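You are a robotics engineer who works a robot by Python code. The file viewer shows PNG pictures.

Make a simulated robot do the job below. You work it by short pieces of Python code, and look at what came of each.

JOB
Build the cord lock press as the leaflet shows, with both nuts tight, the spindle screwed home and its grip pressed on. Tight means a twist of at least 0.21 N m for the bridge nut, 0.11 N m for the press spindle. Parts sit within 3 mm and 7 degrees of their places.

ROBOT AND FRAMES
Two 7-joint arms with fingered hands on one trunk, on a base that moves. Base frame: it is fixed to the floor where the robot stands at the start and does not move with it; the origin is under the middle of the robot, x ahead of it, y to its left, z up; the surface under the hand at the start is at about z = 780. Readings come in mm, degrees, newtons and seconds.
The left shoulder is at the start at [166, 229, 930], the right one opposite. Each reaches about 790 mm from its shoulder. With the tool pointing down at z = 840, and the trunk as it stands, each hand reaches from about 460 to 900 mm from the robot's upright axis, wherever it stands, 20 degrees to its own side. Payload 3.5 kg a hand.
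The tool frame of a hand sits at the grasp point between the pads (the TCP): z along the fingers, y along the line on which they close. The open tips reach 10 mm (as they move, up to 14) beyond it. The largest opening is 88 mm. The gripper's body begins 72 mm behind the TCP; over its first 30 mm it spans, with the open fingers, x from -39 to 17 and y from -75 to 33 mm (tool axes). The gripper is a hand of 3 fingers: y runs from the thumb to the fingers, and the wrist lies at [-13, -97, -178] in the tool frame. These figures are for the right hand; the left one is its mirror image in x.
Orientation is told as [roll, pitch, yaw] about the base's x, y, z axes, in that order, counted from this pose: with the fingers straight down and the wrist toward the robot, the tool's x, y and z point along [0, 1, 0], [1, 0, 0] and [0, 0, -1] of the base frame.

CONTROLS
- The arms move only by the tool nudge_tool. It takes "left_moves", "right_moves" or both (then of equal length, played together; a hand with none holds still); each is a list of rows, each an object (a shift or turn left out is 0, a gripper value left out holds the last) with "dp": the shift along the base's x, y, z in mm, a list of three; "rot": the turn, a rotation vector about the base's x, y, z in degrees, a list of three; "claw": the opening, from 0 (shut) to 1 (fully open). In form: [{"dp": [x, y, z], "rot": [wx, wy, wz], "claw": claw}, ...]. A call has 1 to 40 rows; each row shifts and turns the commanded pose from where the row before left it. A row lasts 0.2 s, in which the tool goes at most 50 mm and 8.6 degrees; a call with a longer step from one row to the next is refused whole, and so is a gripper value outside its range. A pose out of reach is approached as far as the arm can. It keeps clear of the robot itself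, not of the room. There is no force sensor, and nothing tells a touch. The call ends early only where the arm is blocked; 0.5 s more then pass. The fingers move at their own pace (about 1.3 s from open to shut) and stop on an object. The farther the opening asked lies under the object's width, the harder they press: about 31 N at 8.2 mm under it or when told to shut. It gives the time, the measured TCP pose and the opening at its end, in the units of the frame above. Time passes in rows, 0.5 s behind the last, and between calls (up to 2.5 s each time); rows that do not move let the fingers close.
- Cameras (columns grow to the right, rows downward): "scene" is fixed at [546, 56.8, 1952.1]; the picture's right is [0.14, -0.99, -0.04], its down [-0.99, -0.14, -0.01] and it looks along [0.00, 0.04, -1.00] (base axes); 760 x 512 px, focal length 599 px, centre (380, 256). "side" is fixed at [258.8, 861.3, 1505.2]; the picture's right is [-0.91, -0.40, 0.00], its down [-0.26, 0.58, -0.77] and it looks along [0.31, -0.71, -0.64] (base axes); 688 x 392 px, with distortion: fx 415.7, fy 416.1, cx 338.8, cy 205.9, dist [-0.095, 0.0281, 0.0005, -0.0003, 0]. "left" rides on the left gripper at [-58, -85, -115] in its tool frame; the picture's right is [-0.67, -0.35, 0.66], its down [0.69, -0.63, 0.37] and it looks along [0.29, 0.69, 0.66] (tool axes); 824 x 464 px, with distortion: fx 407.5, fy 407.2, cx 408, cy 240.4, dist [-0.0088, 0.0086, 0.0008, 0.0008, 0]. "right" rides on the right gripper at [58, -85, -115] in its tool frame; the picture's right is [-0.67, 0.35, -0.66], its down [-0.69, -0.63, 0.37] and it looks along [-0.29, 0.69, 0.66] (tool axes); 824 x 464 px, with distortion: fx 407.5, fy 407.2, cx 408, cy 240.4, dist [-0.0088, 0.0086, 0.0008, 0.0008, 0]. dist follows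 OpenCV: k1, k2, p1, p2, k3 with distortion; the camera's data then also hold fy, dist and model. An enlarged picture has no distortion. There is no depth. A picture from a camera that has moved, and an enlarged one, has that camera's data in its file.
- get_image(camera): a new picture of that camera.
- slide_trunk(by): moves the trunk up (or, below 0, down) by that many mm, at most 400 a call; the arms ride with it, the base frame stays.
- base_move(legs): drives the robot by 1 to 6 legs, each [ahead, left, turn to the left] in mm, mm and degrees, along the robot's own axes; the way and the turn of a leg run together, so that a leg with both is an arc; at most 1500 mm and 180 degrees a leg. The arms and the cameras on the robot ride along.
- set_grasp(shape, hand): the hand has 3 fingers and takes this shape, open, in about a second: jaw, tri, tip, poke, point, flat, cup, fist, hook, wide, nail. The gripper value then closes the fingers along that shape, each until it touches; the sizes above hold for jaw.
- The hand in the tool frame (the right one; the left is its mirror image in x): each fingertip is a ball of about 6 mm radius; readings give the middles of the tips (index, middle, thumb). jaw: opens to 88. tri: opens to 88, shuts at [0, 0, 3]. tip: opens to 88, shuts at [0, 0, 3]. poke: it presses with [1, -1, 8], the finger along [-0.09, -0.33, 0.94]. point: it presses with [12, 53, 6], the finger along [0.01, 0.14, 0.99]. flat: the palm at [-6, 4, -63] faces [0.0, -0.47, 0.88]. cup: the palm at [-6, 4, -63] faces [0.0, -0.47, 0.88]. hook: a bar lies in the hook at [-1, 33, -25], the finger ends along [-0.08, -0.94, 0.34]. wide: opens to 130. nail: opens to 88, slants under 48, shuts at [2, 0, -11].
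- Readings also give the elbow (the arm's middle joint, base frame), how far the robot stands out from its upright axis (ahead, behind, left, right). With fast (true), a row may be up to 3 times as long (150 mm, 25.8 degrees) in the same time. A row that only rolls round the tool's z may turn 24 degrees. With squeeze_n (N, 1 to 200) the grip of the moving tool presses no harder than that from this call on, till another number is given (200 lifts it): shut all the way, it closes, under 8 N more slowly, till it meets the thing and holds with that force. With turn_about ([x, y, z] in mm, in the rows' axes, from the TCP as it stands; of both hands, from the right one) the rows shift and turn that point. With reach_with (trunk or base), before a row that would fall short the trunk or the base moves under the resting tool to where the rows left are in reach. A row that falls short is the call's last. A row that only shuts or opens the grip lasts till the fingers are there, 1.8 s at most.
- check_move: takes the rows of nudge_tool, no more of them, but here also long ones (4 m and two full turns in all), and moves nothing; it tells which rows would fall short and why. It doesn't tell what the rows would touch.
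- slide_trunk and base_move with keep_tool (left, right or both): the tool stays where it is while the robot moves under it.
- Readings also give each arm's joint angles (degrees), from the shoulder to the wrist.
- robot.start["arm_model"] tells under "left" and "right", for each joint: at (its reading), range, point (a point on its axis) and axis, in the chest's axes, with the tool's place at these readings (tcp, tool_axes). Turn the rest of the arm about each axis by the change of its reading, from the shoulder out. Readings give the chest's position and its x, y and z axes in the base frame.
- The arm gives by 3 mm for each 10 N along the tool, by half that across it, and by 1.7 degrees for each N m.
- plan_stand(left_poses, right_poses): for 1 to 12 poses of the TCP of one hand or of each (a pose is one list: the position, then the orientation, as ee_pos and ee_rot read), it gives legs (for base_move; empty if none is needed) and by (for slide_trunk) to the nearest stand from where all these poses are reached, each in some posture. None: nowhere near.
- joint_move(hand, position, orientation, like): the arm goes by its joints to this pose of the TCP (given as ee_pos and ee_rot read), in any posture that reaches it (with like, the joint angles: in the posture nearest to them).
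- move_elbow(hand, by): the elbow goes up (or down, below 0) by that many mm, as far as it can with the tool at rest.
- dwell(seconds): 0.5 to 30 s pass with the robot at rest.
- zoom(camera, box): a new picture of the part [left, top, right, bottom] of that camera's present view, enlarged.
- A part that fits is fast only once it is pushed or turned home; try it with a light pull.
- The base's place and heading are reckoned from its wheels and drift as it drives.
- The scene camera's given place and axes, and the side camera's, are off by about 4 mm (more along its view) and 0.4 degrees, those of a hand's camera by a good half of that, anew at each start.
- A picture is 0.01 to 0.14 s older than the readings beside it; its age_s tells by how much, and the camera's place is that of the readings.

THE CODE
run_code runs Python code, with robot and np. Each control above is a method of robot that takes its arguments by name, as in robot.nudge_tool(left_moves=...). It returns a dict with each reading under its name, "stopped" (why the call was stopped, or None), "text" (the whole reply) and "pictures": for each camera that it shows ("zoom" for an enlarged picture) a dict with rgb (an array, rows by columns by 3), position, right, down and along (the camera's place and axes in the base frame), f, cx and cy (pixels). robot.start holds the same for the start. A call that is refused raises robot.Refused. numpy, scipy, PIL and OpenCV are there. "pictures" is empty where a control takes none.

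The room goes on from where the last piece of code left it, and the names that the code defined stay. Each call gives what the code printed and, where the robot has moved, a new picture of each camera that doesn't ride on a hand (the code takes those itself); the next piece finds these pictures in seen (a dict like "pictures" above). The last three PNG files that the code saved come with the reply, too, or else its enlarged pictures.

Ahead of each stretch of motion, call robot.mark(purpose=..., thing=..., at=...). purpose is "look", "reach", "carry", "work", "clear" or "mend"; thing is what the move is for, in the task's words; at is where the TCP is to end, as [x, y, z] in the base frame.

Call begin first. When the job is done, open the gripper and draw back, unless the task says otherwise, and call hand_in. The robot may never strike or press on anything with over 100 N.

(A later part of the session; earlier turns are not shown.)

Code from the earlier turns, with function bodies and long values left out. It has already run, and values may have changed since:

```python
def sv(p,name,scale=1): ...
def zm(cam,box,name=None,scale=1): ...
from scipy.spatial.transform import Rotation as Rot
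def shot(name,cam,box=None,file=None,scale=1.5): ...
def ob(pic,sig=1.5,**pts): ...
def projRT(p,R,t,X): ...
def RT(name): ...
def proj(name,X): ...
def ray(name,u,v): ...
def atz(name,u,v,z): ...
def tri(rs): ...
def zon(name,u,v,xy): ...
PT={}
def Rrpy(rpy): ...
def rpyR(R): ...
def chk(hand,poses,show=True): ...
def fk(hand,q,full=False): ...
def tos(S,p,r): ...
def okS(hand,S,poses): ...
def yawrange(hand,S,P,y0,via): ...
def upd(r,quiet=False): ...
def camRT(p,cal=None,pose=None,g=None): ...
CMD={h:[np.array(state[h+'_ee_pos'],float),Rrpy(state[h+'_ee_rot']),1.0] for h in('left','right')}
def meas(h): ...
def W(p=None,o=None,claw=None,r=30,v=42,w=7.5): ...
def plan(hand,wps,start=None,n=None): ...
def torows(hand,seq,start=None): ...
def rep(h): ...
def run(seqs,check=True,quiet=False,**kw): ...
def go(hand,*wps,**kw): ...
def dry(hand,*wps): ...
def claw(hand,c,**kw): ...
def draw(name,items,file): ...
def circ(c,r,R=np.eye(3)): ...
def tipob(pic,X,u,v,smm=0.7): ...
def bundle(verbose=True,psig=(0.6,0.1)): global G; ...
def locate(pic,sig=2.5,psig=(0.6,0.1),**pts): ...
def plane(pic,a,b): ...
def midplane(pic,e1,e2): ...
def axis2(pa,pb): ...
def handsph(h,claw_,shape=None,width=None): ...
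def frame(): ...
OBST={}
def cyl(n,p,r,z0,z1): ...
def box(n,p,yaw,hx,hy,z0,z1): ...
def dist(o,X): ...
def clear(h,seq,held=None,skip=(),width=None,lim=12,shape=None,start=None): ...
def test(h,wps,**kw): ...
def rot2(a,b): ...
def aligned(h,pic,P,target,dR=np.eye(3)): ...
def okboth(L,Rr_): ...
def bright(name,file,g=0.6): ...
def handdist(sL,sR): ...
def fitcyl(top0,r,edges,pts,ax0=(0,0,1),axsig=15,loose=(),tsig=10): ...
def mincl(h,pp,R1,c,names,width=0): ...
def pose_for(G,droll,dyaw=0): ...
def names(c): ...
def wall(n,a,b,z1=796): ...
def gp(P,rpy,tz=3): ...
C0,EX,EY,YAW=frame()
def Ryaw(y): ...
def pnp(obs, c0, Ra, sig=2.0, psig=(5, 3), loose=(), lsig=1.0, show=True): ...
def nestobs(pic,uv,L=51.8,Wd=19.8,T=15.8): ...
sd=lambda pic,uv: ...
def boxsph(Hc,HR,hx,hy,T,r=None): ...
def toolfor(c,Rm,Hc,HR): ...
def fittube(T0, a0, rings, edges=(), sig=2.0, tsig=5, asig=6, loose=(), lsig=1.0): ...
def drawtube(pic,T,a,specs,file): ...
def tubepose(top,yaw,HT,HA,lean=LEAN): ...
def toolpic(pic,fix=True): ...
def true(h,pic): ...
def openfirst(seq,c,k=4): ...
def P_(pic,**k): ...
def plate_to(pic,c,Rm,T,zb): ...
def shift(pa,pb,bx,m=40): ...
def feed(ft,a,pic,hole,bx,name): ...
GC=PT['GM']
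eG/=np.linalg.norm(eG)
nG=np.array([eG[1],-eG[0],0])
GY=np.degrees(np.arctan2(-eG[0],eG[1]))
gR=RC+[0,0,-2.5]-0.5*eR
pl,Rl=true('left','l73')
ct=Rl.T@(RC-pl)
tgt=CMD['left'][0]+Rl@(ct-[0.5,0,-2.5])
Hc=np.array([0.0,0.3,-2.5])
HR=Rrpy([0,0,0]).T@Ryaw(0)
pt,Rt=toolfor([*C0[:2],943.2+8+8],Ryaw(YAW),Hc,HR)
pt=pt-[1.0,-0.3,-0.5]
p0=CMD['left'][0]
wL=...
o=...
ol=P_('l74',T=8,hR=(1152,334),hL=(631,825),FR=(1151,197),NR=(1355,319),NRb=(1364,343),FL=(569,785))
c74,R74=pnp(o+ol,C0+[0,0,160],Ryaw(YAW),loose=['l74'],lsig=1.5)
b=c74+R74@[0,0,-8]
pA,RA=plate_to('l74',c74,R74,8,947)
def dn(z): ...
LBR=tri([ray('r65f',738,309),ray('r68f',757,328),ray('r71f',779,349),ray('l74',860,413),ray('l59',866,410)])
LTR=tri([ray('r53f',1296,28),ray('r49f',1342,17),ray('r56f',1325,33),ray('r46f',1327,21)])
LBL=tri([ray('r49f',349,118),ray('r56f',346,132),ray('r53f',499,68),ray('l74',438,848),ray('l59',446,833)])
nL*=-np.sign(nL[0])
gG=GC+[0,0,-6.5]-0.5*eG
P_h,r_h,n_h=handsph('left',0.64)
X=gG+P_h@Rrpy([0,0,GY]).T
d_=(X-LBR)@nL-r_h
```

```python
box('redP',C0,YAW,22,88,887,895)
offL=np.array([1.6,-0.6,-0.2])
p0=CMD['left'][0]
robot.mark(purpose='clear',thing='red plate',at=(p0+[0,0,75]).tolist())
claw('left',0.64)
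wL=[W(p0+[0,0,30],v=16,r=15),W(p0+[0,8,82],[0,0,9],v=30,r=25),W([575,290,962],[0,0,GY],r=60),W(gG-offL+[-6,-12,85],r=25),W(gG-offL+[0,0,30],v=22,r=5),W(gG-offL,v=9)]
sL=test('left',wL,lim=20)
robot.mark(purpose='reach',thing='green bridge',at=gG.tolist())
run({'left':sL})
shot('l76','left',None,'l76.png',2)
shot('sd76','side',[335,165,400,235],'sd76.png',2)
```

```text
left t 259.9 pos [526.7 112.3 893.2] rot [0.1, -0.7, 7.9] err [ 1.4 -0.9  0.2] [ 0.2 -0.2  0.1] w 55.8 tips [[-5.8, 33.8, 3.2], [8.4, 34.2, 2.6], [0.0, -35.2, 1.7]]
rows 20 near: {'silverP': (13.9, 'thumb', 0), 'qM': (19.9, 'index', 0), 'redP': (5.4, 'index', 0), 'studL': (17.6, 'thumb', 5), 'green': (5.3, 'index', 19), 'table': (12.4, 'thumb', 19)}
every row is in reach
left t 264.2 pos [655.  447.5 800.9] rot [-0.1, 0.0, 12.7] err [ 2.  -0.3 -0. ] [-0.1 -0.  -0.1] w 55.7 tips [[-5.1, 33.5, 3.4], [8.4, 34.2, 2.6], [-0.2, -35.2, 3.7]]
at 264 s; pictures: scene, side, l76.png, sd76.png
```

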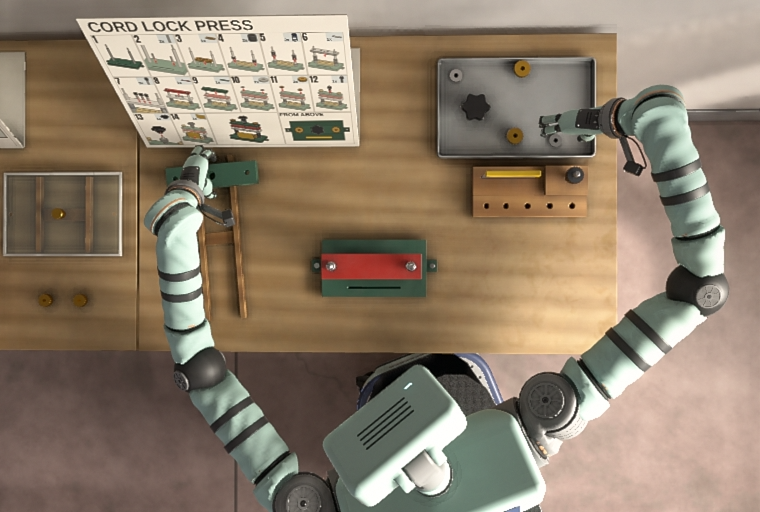

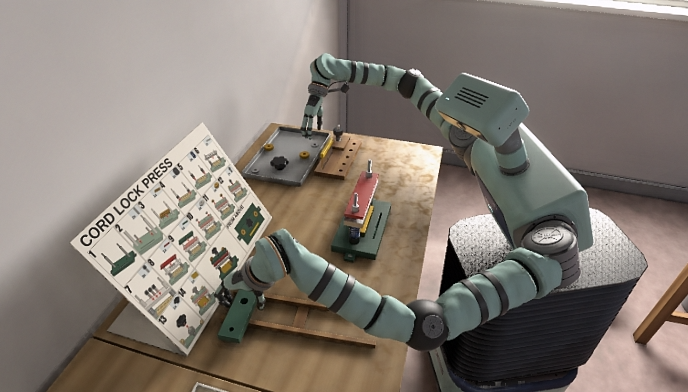

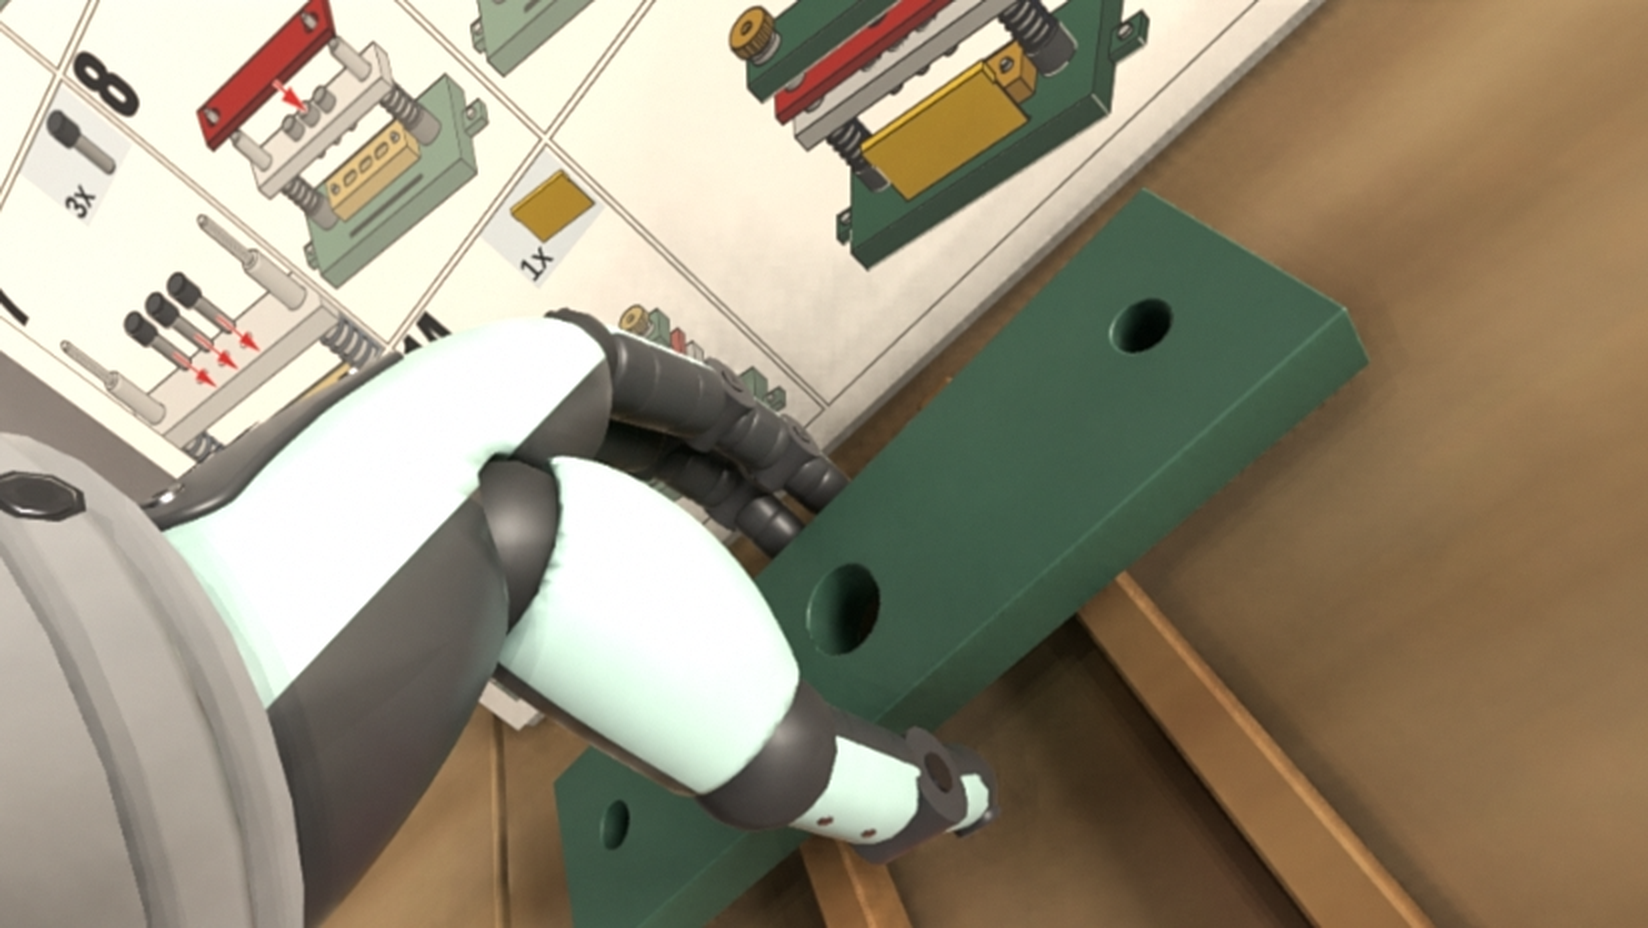

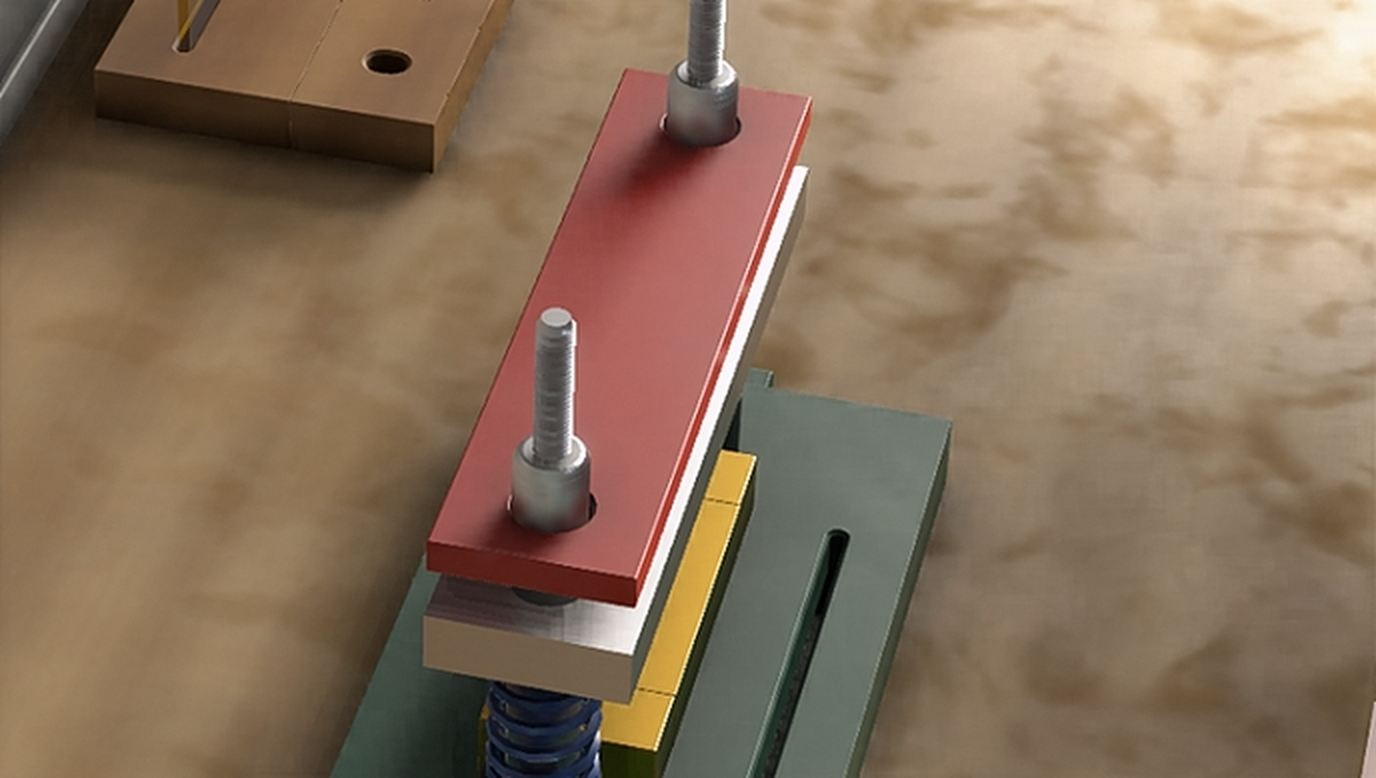

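```python
locate('l76',2.0,(1.5,0.15),GR=(1141,325),GM=(844,609),GL=(615,824))
pl,Rl=true('left','l76');ct=Rl.T@(GC-pl);print(pl-CMD['left'][0],'plate centre in tool',ct)
for u in[(1143,187),(1345,308),(554,783),(1109,332),(1173,317),(807,612),(881,602)]:
    q=atz('l76',*u,GC[2])-GC;print('G',round(q@nG,1),round(q@eG,1))
print(zon('l76',1370,361,atz('l76',1345,308,GC[2])))
assert abs(ct[0]-0.5)<1.3 and abs(ct[2]+6.5)<1.6
Hc=np.array([0.0,0.3,ct[2]+0.3]);HR=Rrpy([0,0,0]).T@Ryaw(0)
pt,Rt=toolfor([*C0[:2],943.2+6+16],Ryaw(YAW),Hc,HR);pt=pt-[1.0,-1.2,-0.5];print(pt,rpyR(Rt))
del OBST['green']
p0=CMD['left'][0]
wL=[W(p0+[-3,0,28],v=8,r=12),W([615,380,932],r=60,v=28),W([560,290,978],r=40,v=28),W(pt+[2,18,12],Rt,r=14,v=26),W(pt,v=8)]
sL=test('left',wL,held=boxsph(Hc,HR,22,88,16),width=40,lim=25)
robot.mark(purpose='reach',thing='green bridge',at=gG.tolist())
claw('left',0.0,squeeze_n=25)
robot.mark(purpose='carry',thing='green bridge',at=pt.tolist())
run({'left':plan('left',wL)})
shot('l77','left',None,'l77.png',2)
shot('sc77','scene',[305,230,435,300],'sc77.png',2)
shot('sd77','side',[325,140,405,215],'sd77.png',2)
```

```text
locate [ 0.05  0.32 -0.06] res [ 0.3  0.3 -0.4 -0.3  0.1 -0.1]
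[ 1.99841039 -0.01230715 -0.08407197] plate centre in tool [-0.01254767 -0.53119265 -6.38307553]
G 21.7 -87.6
G -21.5 -87.7
G 21.2 87.7
G 3.7 -66.1
G -2.9 -73.8
G 5.4 7.2
G -4.8 -7.3
(np.float64(791.7673927322973), np.float64(0.08057153510245232))
[525.06191201 112.52001671 959.61692447] [0.         0.         7.99191551]
rows 23 near: {'table': (12.8, 'held', 0), 'studL': (6.9, 'held', 22), 'studR': (7.5, 'held', 22)}
every row is in reach
left t 265.7 pos [655.1 447.4 801.1] rot [-0.1, -0.1, 12.7] err [ 2.1 -0.4  0.2] [-0.1 -0.1 -0.1] w 34.5 tips [[-5.0, 24.4, 3.9], [8.8, 24.5, 2.8], [-1.0, -25.9, 2.2]]
left t 270.8 pos [526.5 113.6 959.9] rot [0.2, -0.2, 8.2] err [1.4 1.1 0.3] [ 0.2 -0.2  0.2] w 32.1 tips [[-3.9, 24.5, 2.9], [10.1, 24.6, 3.6], [0.2, -25.3, 3.2]]
at 271 s; pictures: scene, side, l77.png, sc77.png, sd77.png
```

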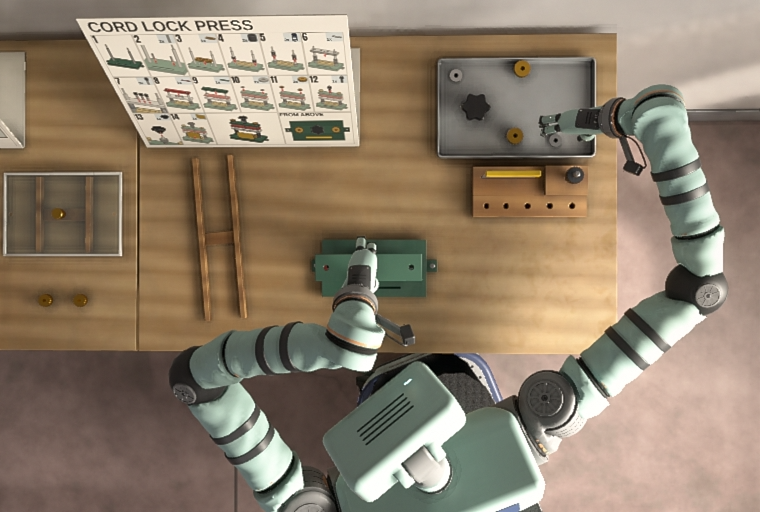

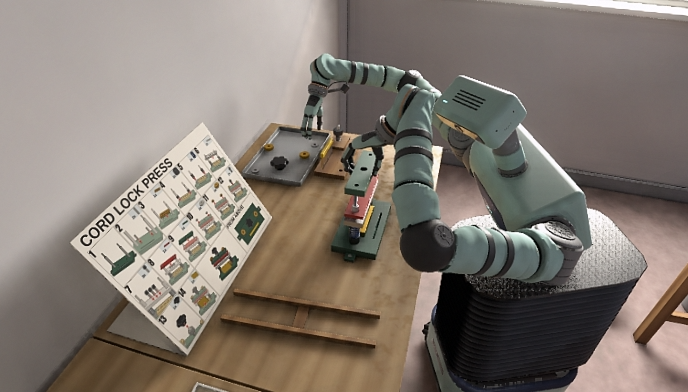

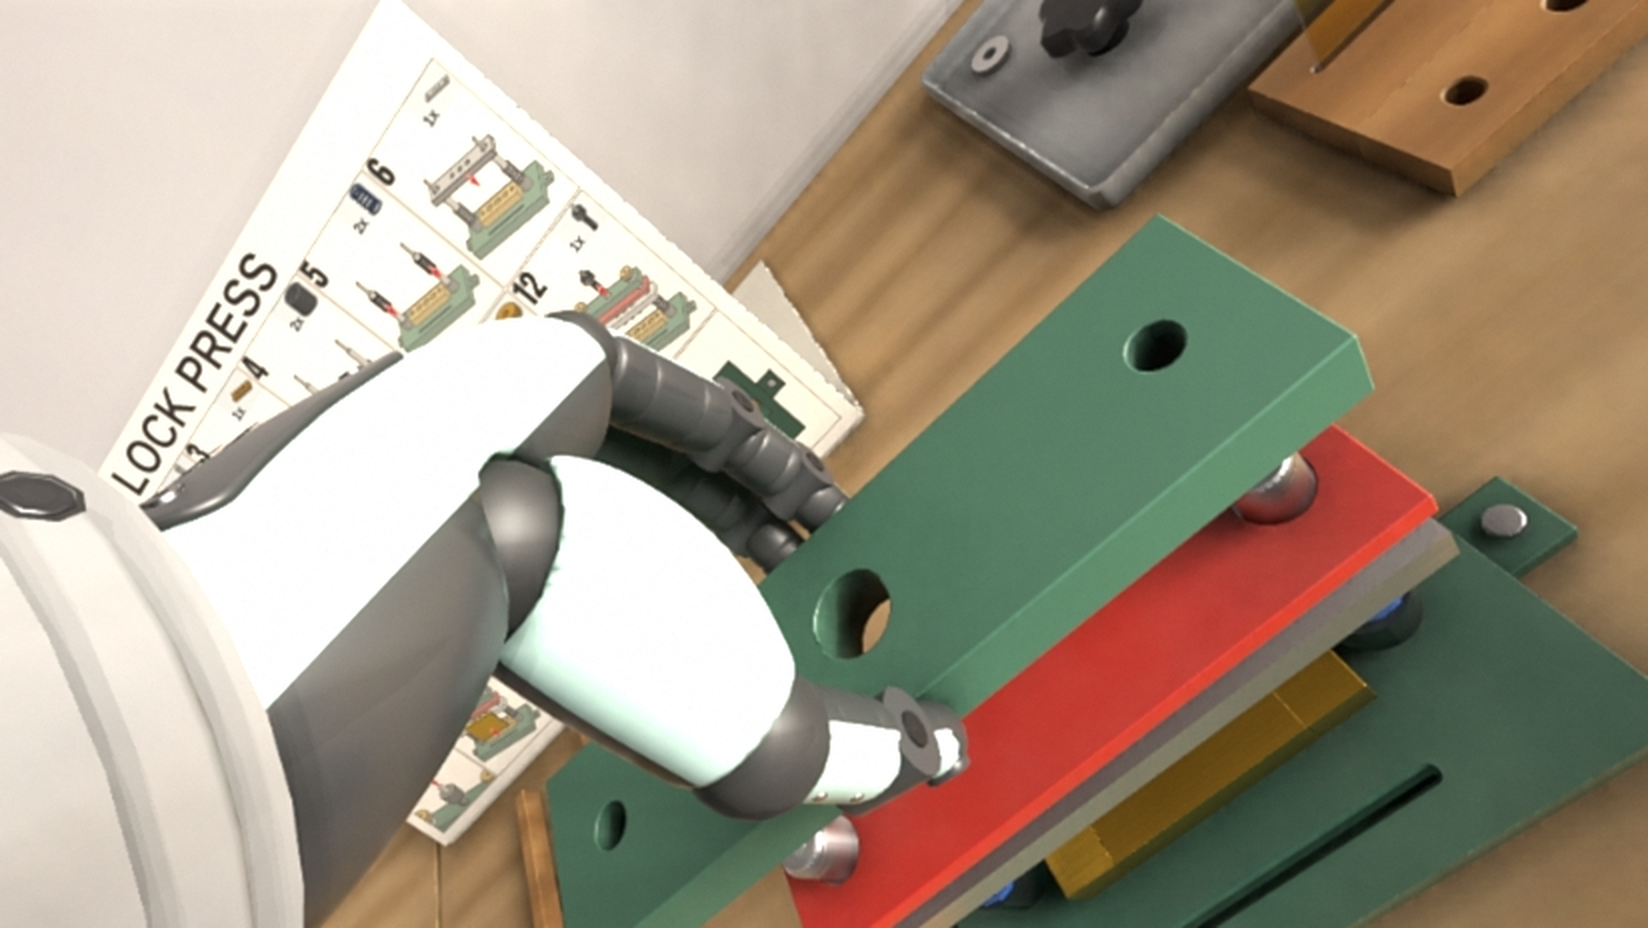

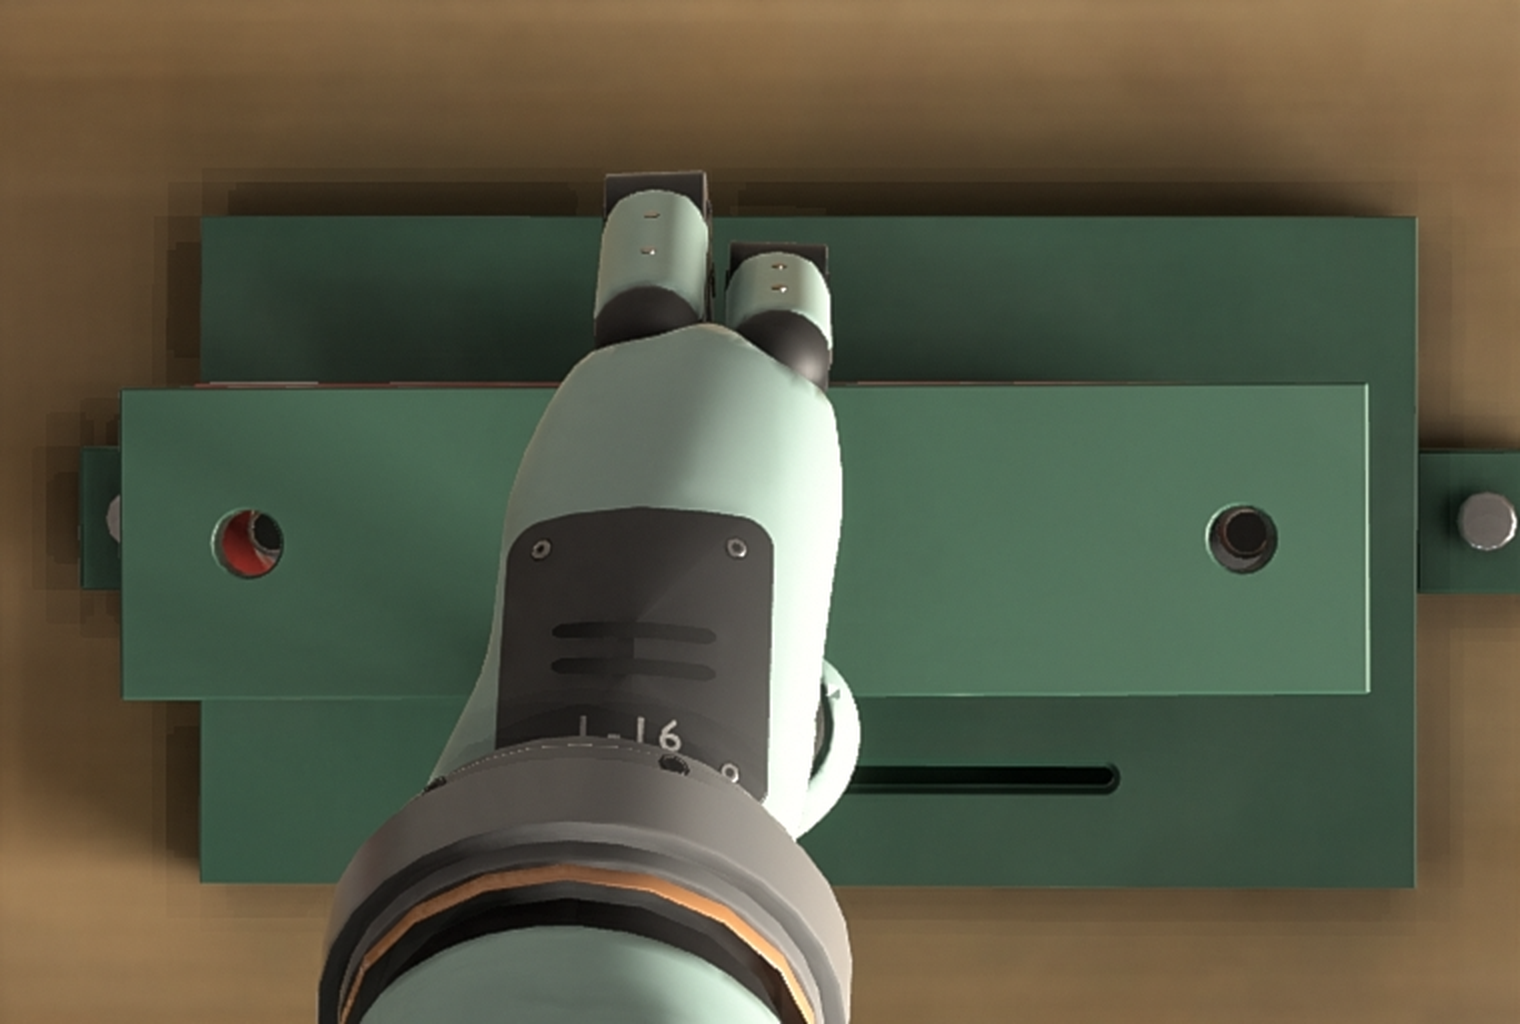

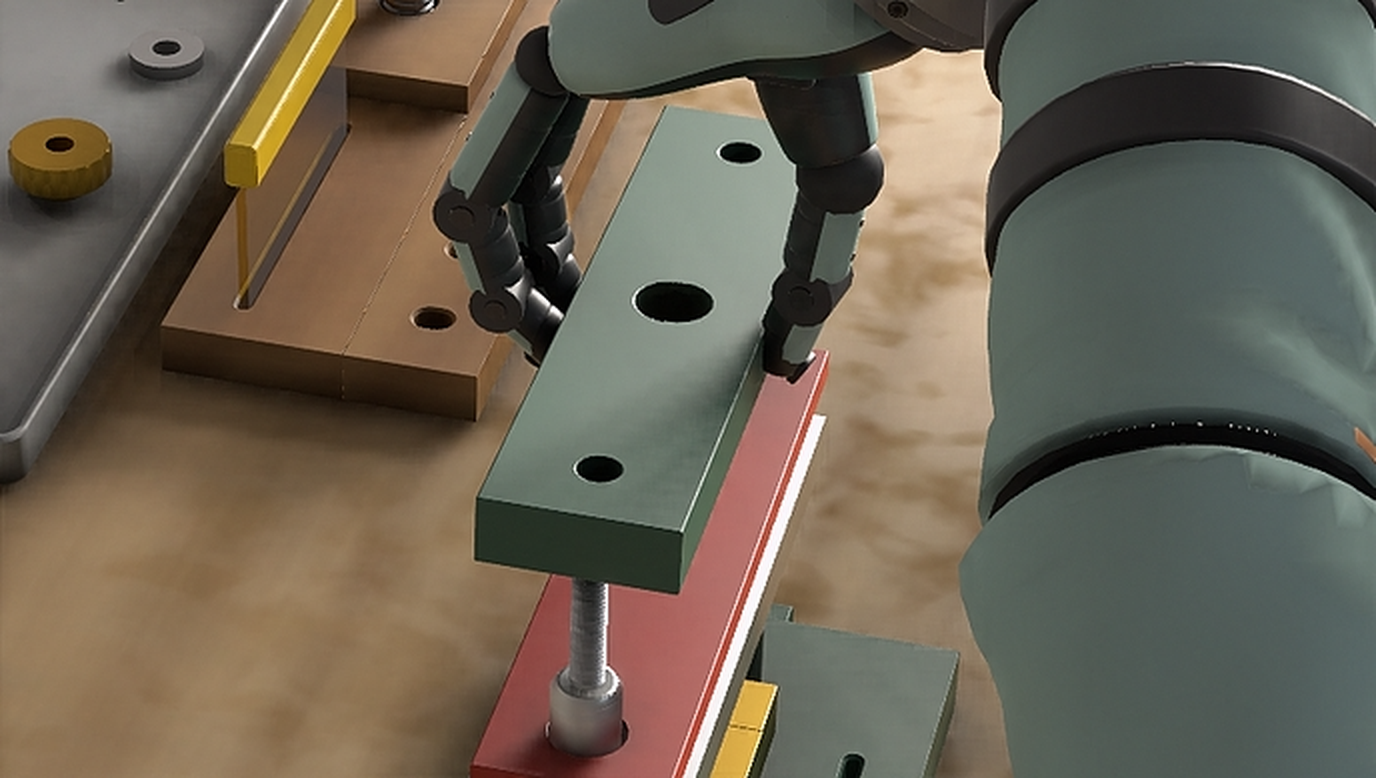

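```python
o=P_('sc77',hL=(247,543),hR=(1242,539),FL=(121,389),NL=(122,701),FR=(1368,383),NR=(1369,694))+P_('sd77',T=16,hL=(598,468),hR=(740,152),pM=(673,302),FL=(476,496),NL=(683,532),FLb=(475,560),NLb=(680,594),FR=(666,105))
ol=P_('l77',T=16,hR=(1155,345),hL=(610,825),pM=(852,614),FR=(1159,213),NR=(1356,334),NRb=(1375,389),FL=(546,782))
c77,R77=pnp(o+ol,C0+[0,0,166],Ryaw(YAW),loose=['l77'],lsig=1.5)
b=c77+R77@[0,0,-16];print(b-C0,b[2],[(b+R77@[0,s*70,0]-PT[k]).round(2) for s,k in((1,'sL'),(-1,'sR'))])
```

```text
c [525.05 111.79 963.71] rpy [3.13 0.21 8.34] sd [0.1  0.11 0.21 0.14 0.43 0.06] res [ 0.7 -0.3 -0.4 -0.6 -0.6 -1.2 -0.6 -0.9 -0.1 -0.7  0.2 -0.4  1.5 -0.1  0.6  0.4  1.1 -0.3  0.7  0.6  0.9 -0.5  0.5  0.4  0.5  0.5  0.4 -0.3 -0.5
  0.6  0.3 -0.3 -0.7 -0.4 -1.1 -0.7  0.8  0.6  0.9  0.5 -0.2 -0.7] off [ 0.7  0.2 -1.3]
[ -1.49391657   1.28017466 148.77753872] 947.7319146248082 [array([-1.89,  1.13,  8.21]), array([-1.1 ,  1.43,  0.55])]
at 271 s; pictures: none, as the robot has not moved
```

```python
import inspect
shot('a','left',None,'a.png',1.5);shot('b','side',[325,130,405,215],'b.png');shot('c','scene',[305,230,435,300],'c.png')
pA,RA=plate_to('l77',c77,R77,16,948);print(pA,CMD['left'][0],Rot.from_matrix(RA@CMD['left'][1].T).as_rotvec(degrees=True))
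```

```text
[526.42706022 111.81537185 959.93544858] [525.06191201 112.52001671 959.61692447] [-3.06900443 -0.65631429 -0.34620674]
at 271 s; pictures: a.png, b.png, c.png
```

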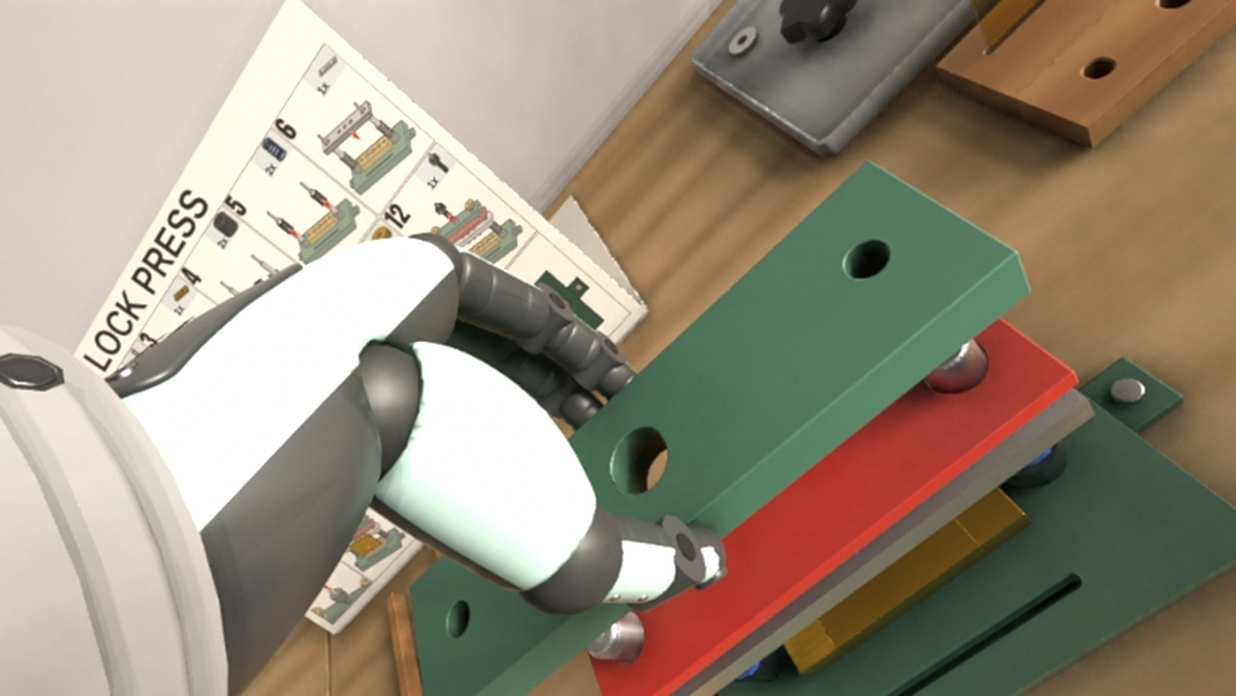

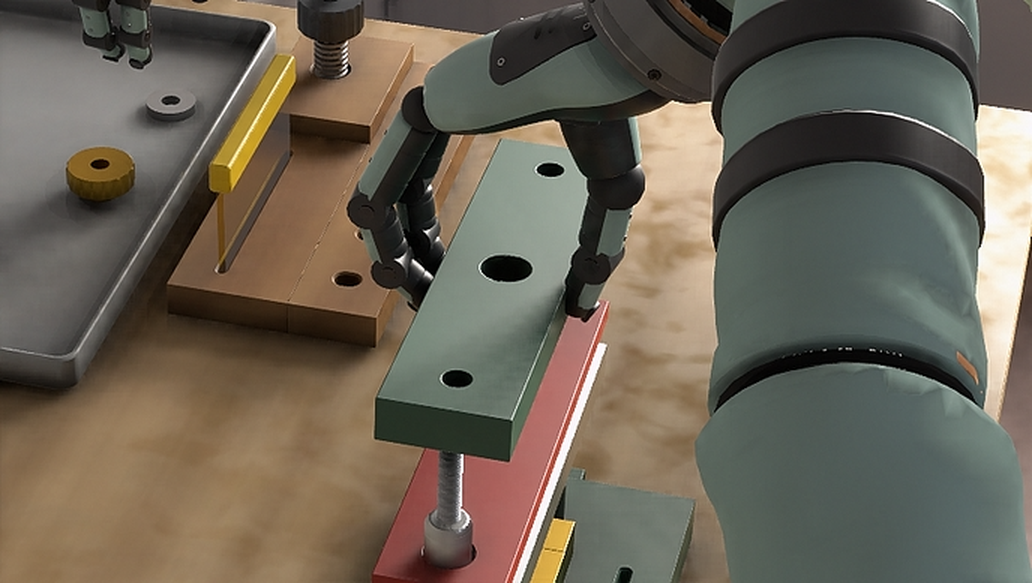

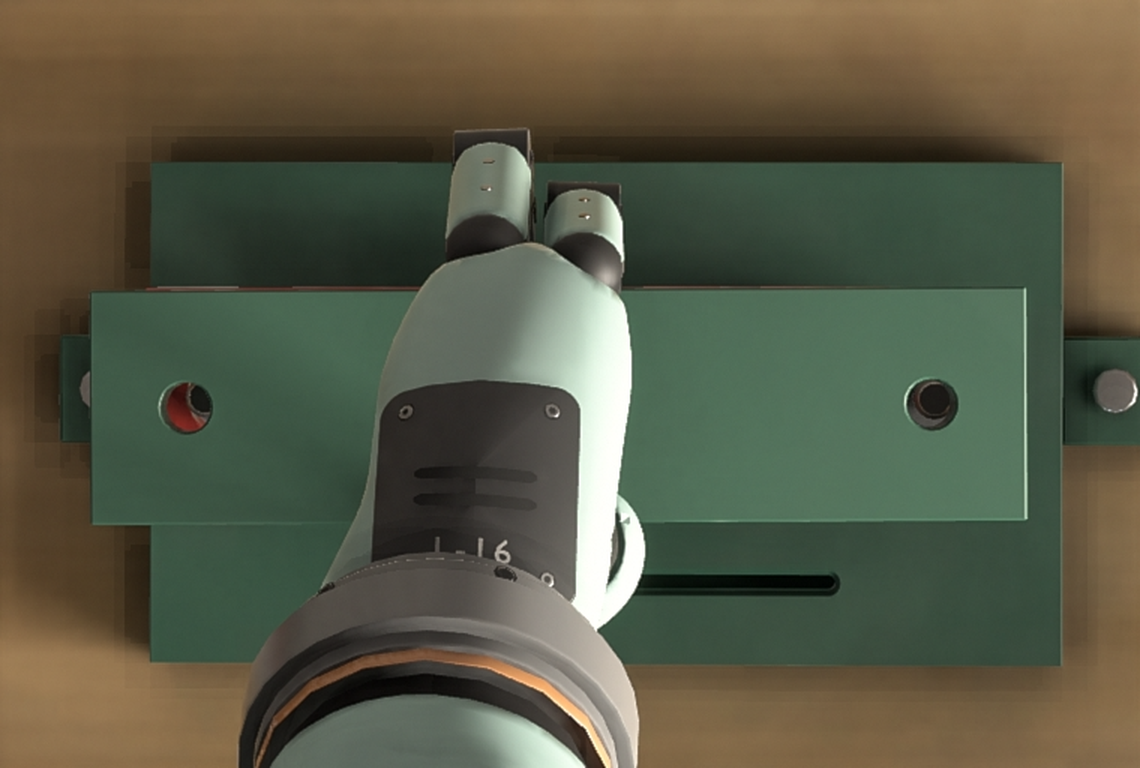

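```python
pA,RA=plate_to('l77',c77,R77,16,946)
robot.mark(purpose='carry',thing='bridge',at=[526.4,111.8,921.5])
go('left',W(pA,RA,v=2,w=1.5))
shot('l78','left',None,'a.png',1.5);shot('sc78','scene',[305,230,435,300],'c.png');shot('sd78','side',[325,130,405,215],'b.png')
```

```text
left t 271.8 pos [526.1 111.5 957.1] rot [-2.8, -0.4, 7.7] err [-0.3 -0.3 -0.8] [ 0.3 -0.1  0. ] w 32.1 tips [[-3.9, 24.5, 2.9], [10.1, 24.6, 3.6], [0.2, -25.3, 3.2]]
at 272 s; pictures: scene, side, a.png, c.png, b.png
```

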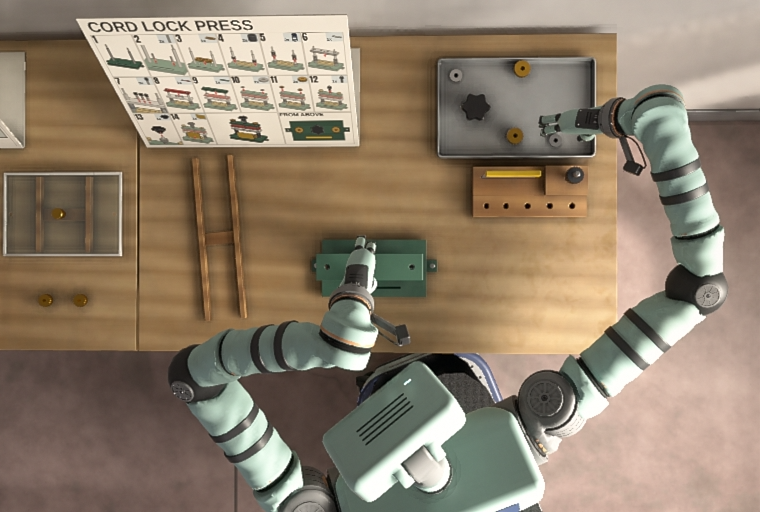

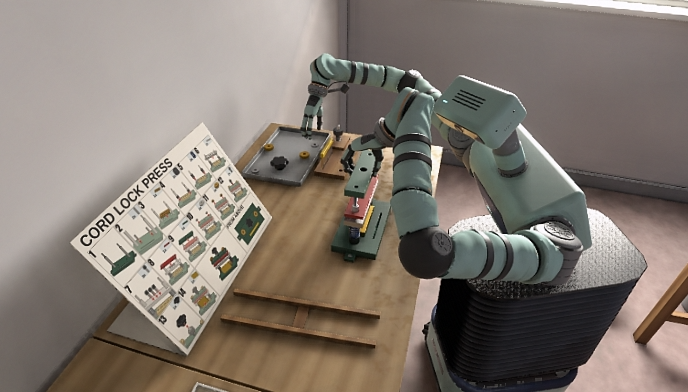

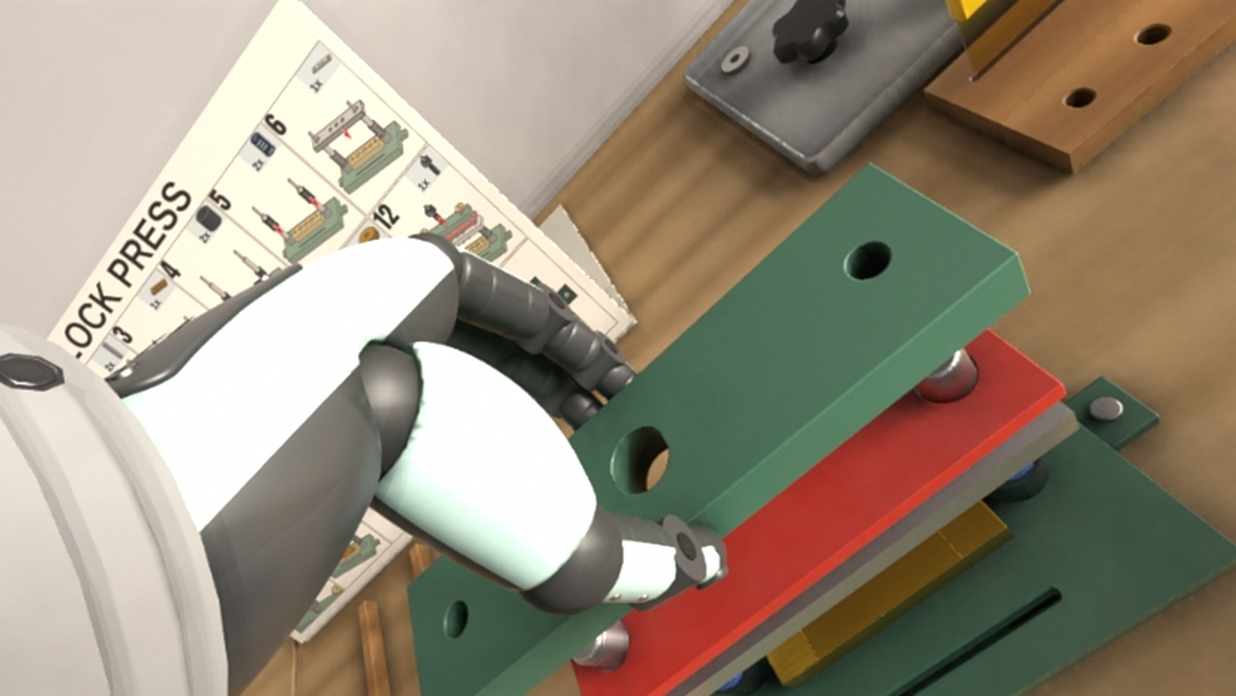

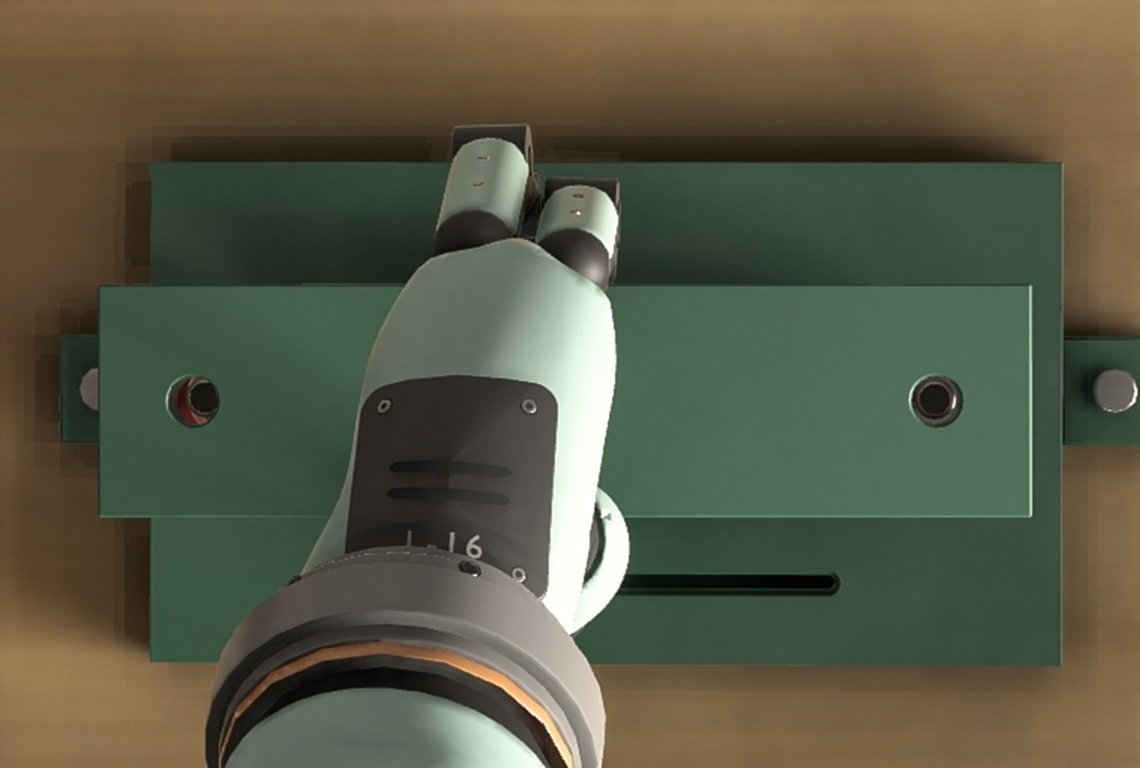

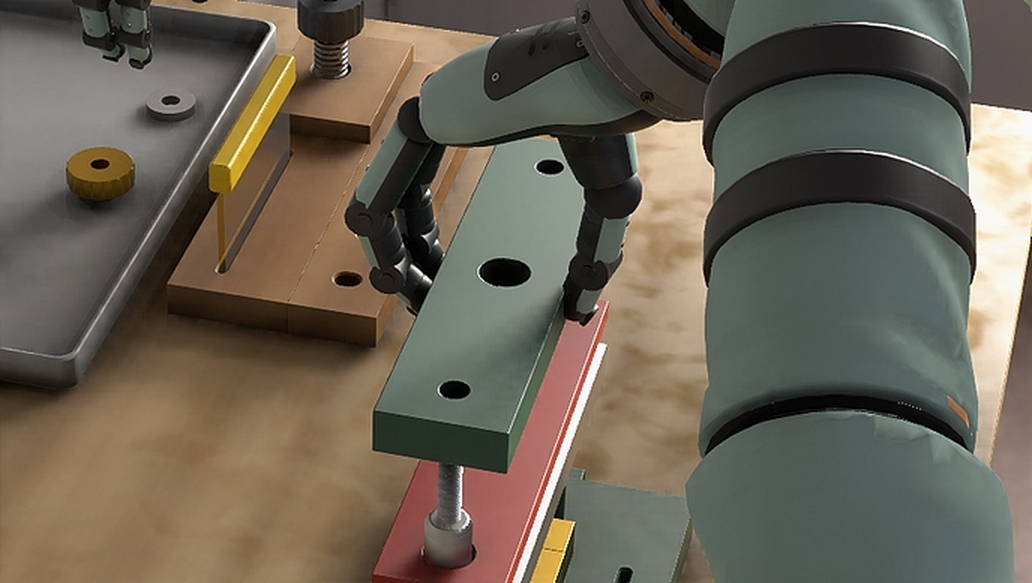

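```python
p0=CMD['left'][0].copy()+[0.15,0.25,0]
go('left',W(p0+[0,0,-1.5],v=1.5,r=0),W(p0+[0,0,-9],v=1.8))
shot('l79','left',None,'a.png',1.5);shot('sc79','scene',[305,230,435,300],'c.png');shot('sd79','side',[325,130,405,215],'b.png')
```

```text
left t 273.4 pos [526.4 112.3 948.9] rot [-2.8, -0.4, 7.7] err [-0.2  0.2 -0. ] [ 0.3 -0.1  0. ] w 32.1 tips [[-3.9, 24.5, 2.9], [10.1, 24.6, 3.6], [0.2, -25.3, 3.2]]
at 273 s; pictures: scene, side, a.png, c.png, b.png
```

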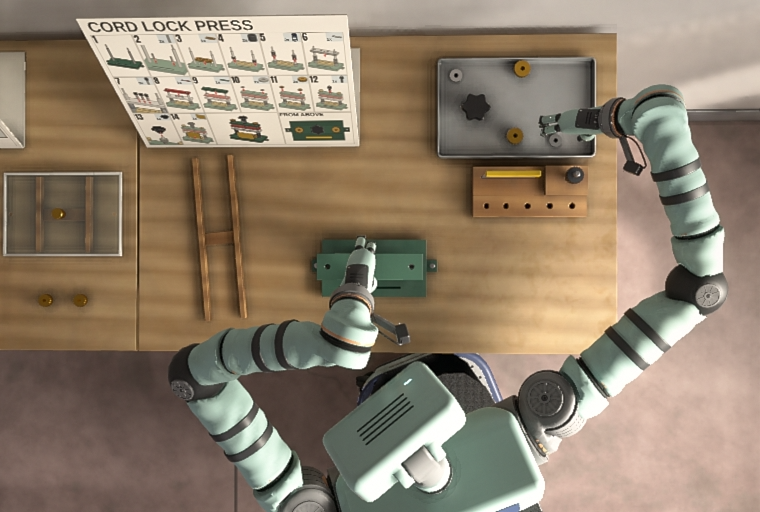

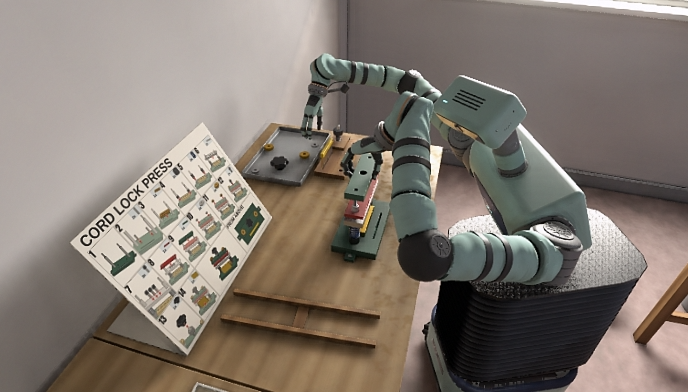

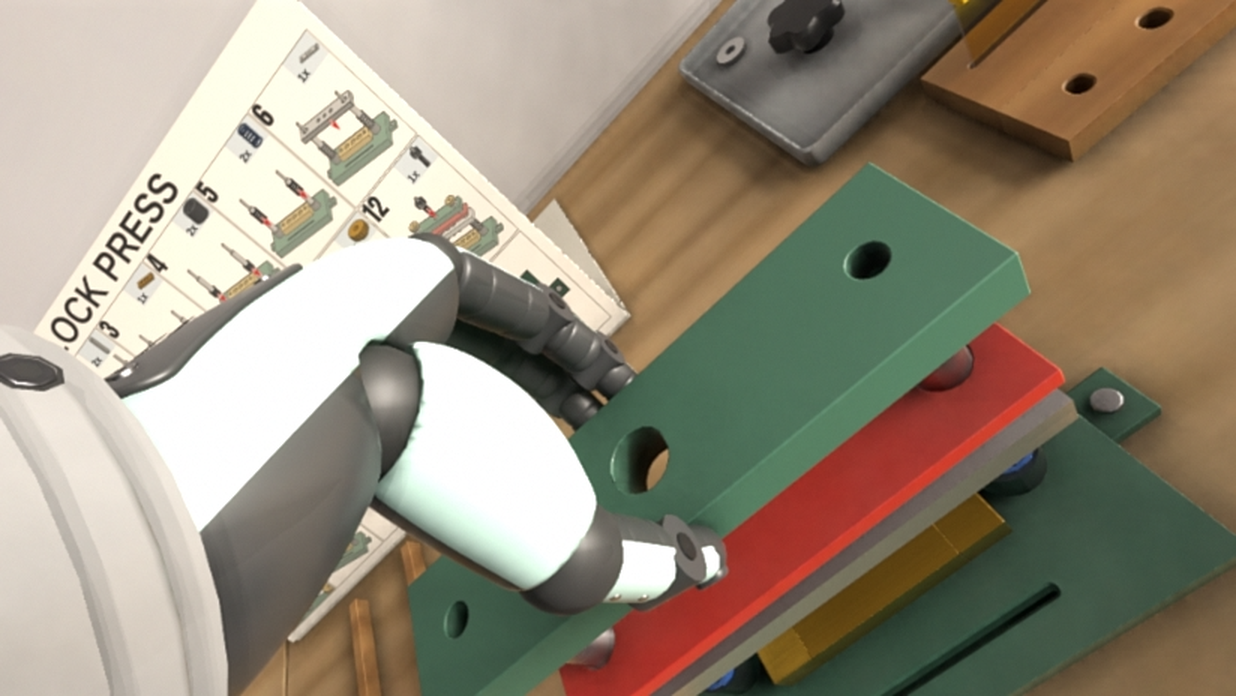

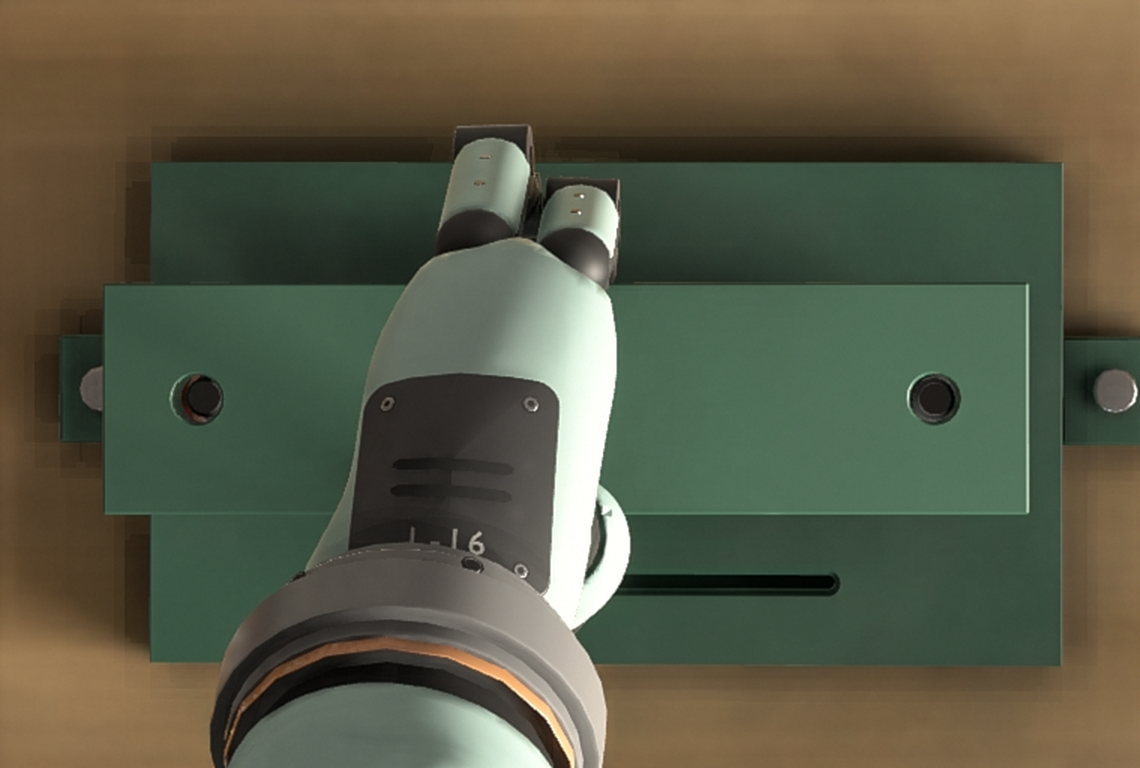

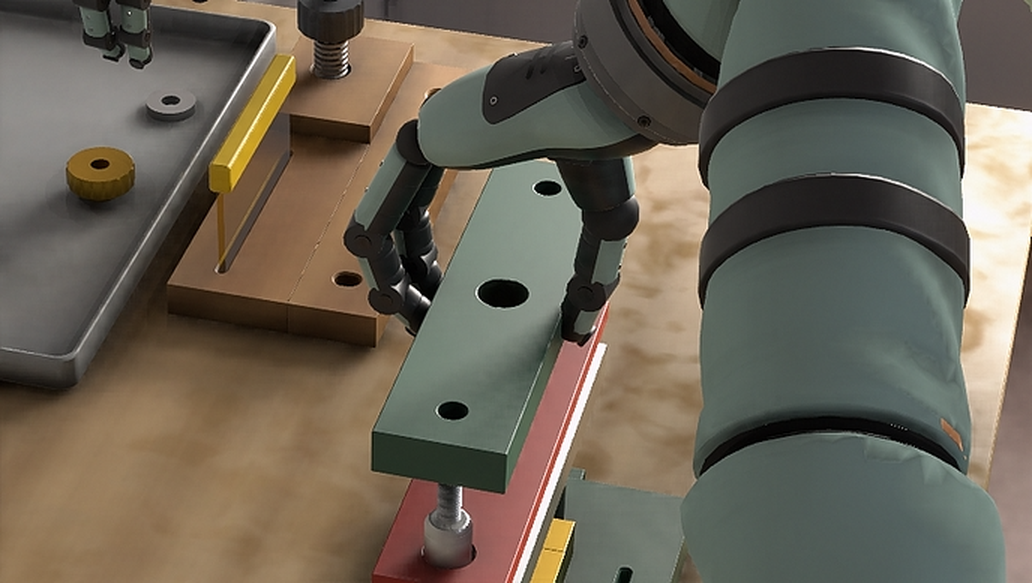

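```python
p1=CMD['left'][0].copy()
go('left',W(p1+[0,0,-22],v=6,r=0),W(p1+[0,0,-27.8],v=3))
shot('l80','left',None,'a.png',1.5);shot('sc80','scene',[305,230,435,300],'c.png');shot('sd80','side',[325,140,405,215],'b.png')
```

```text
left t 275.2 pos [526.7 111.6 922.1] rot [-2.8, -0.4, 7.7] err [ 0.1 -0.5  1. ] [ 0.3 -0.1  0. ] w 32.1 tips [[-3.9, 24.5, 2.9], [10.1, 24.6, 3.6], [0.2, -25.3, 3.2]]
at 275 s; pictures: scene, side, a.png, c.png, b.png
```

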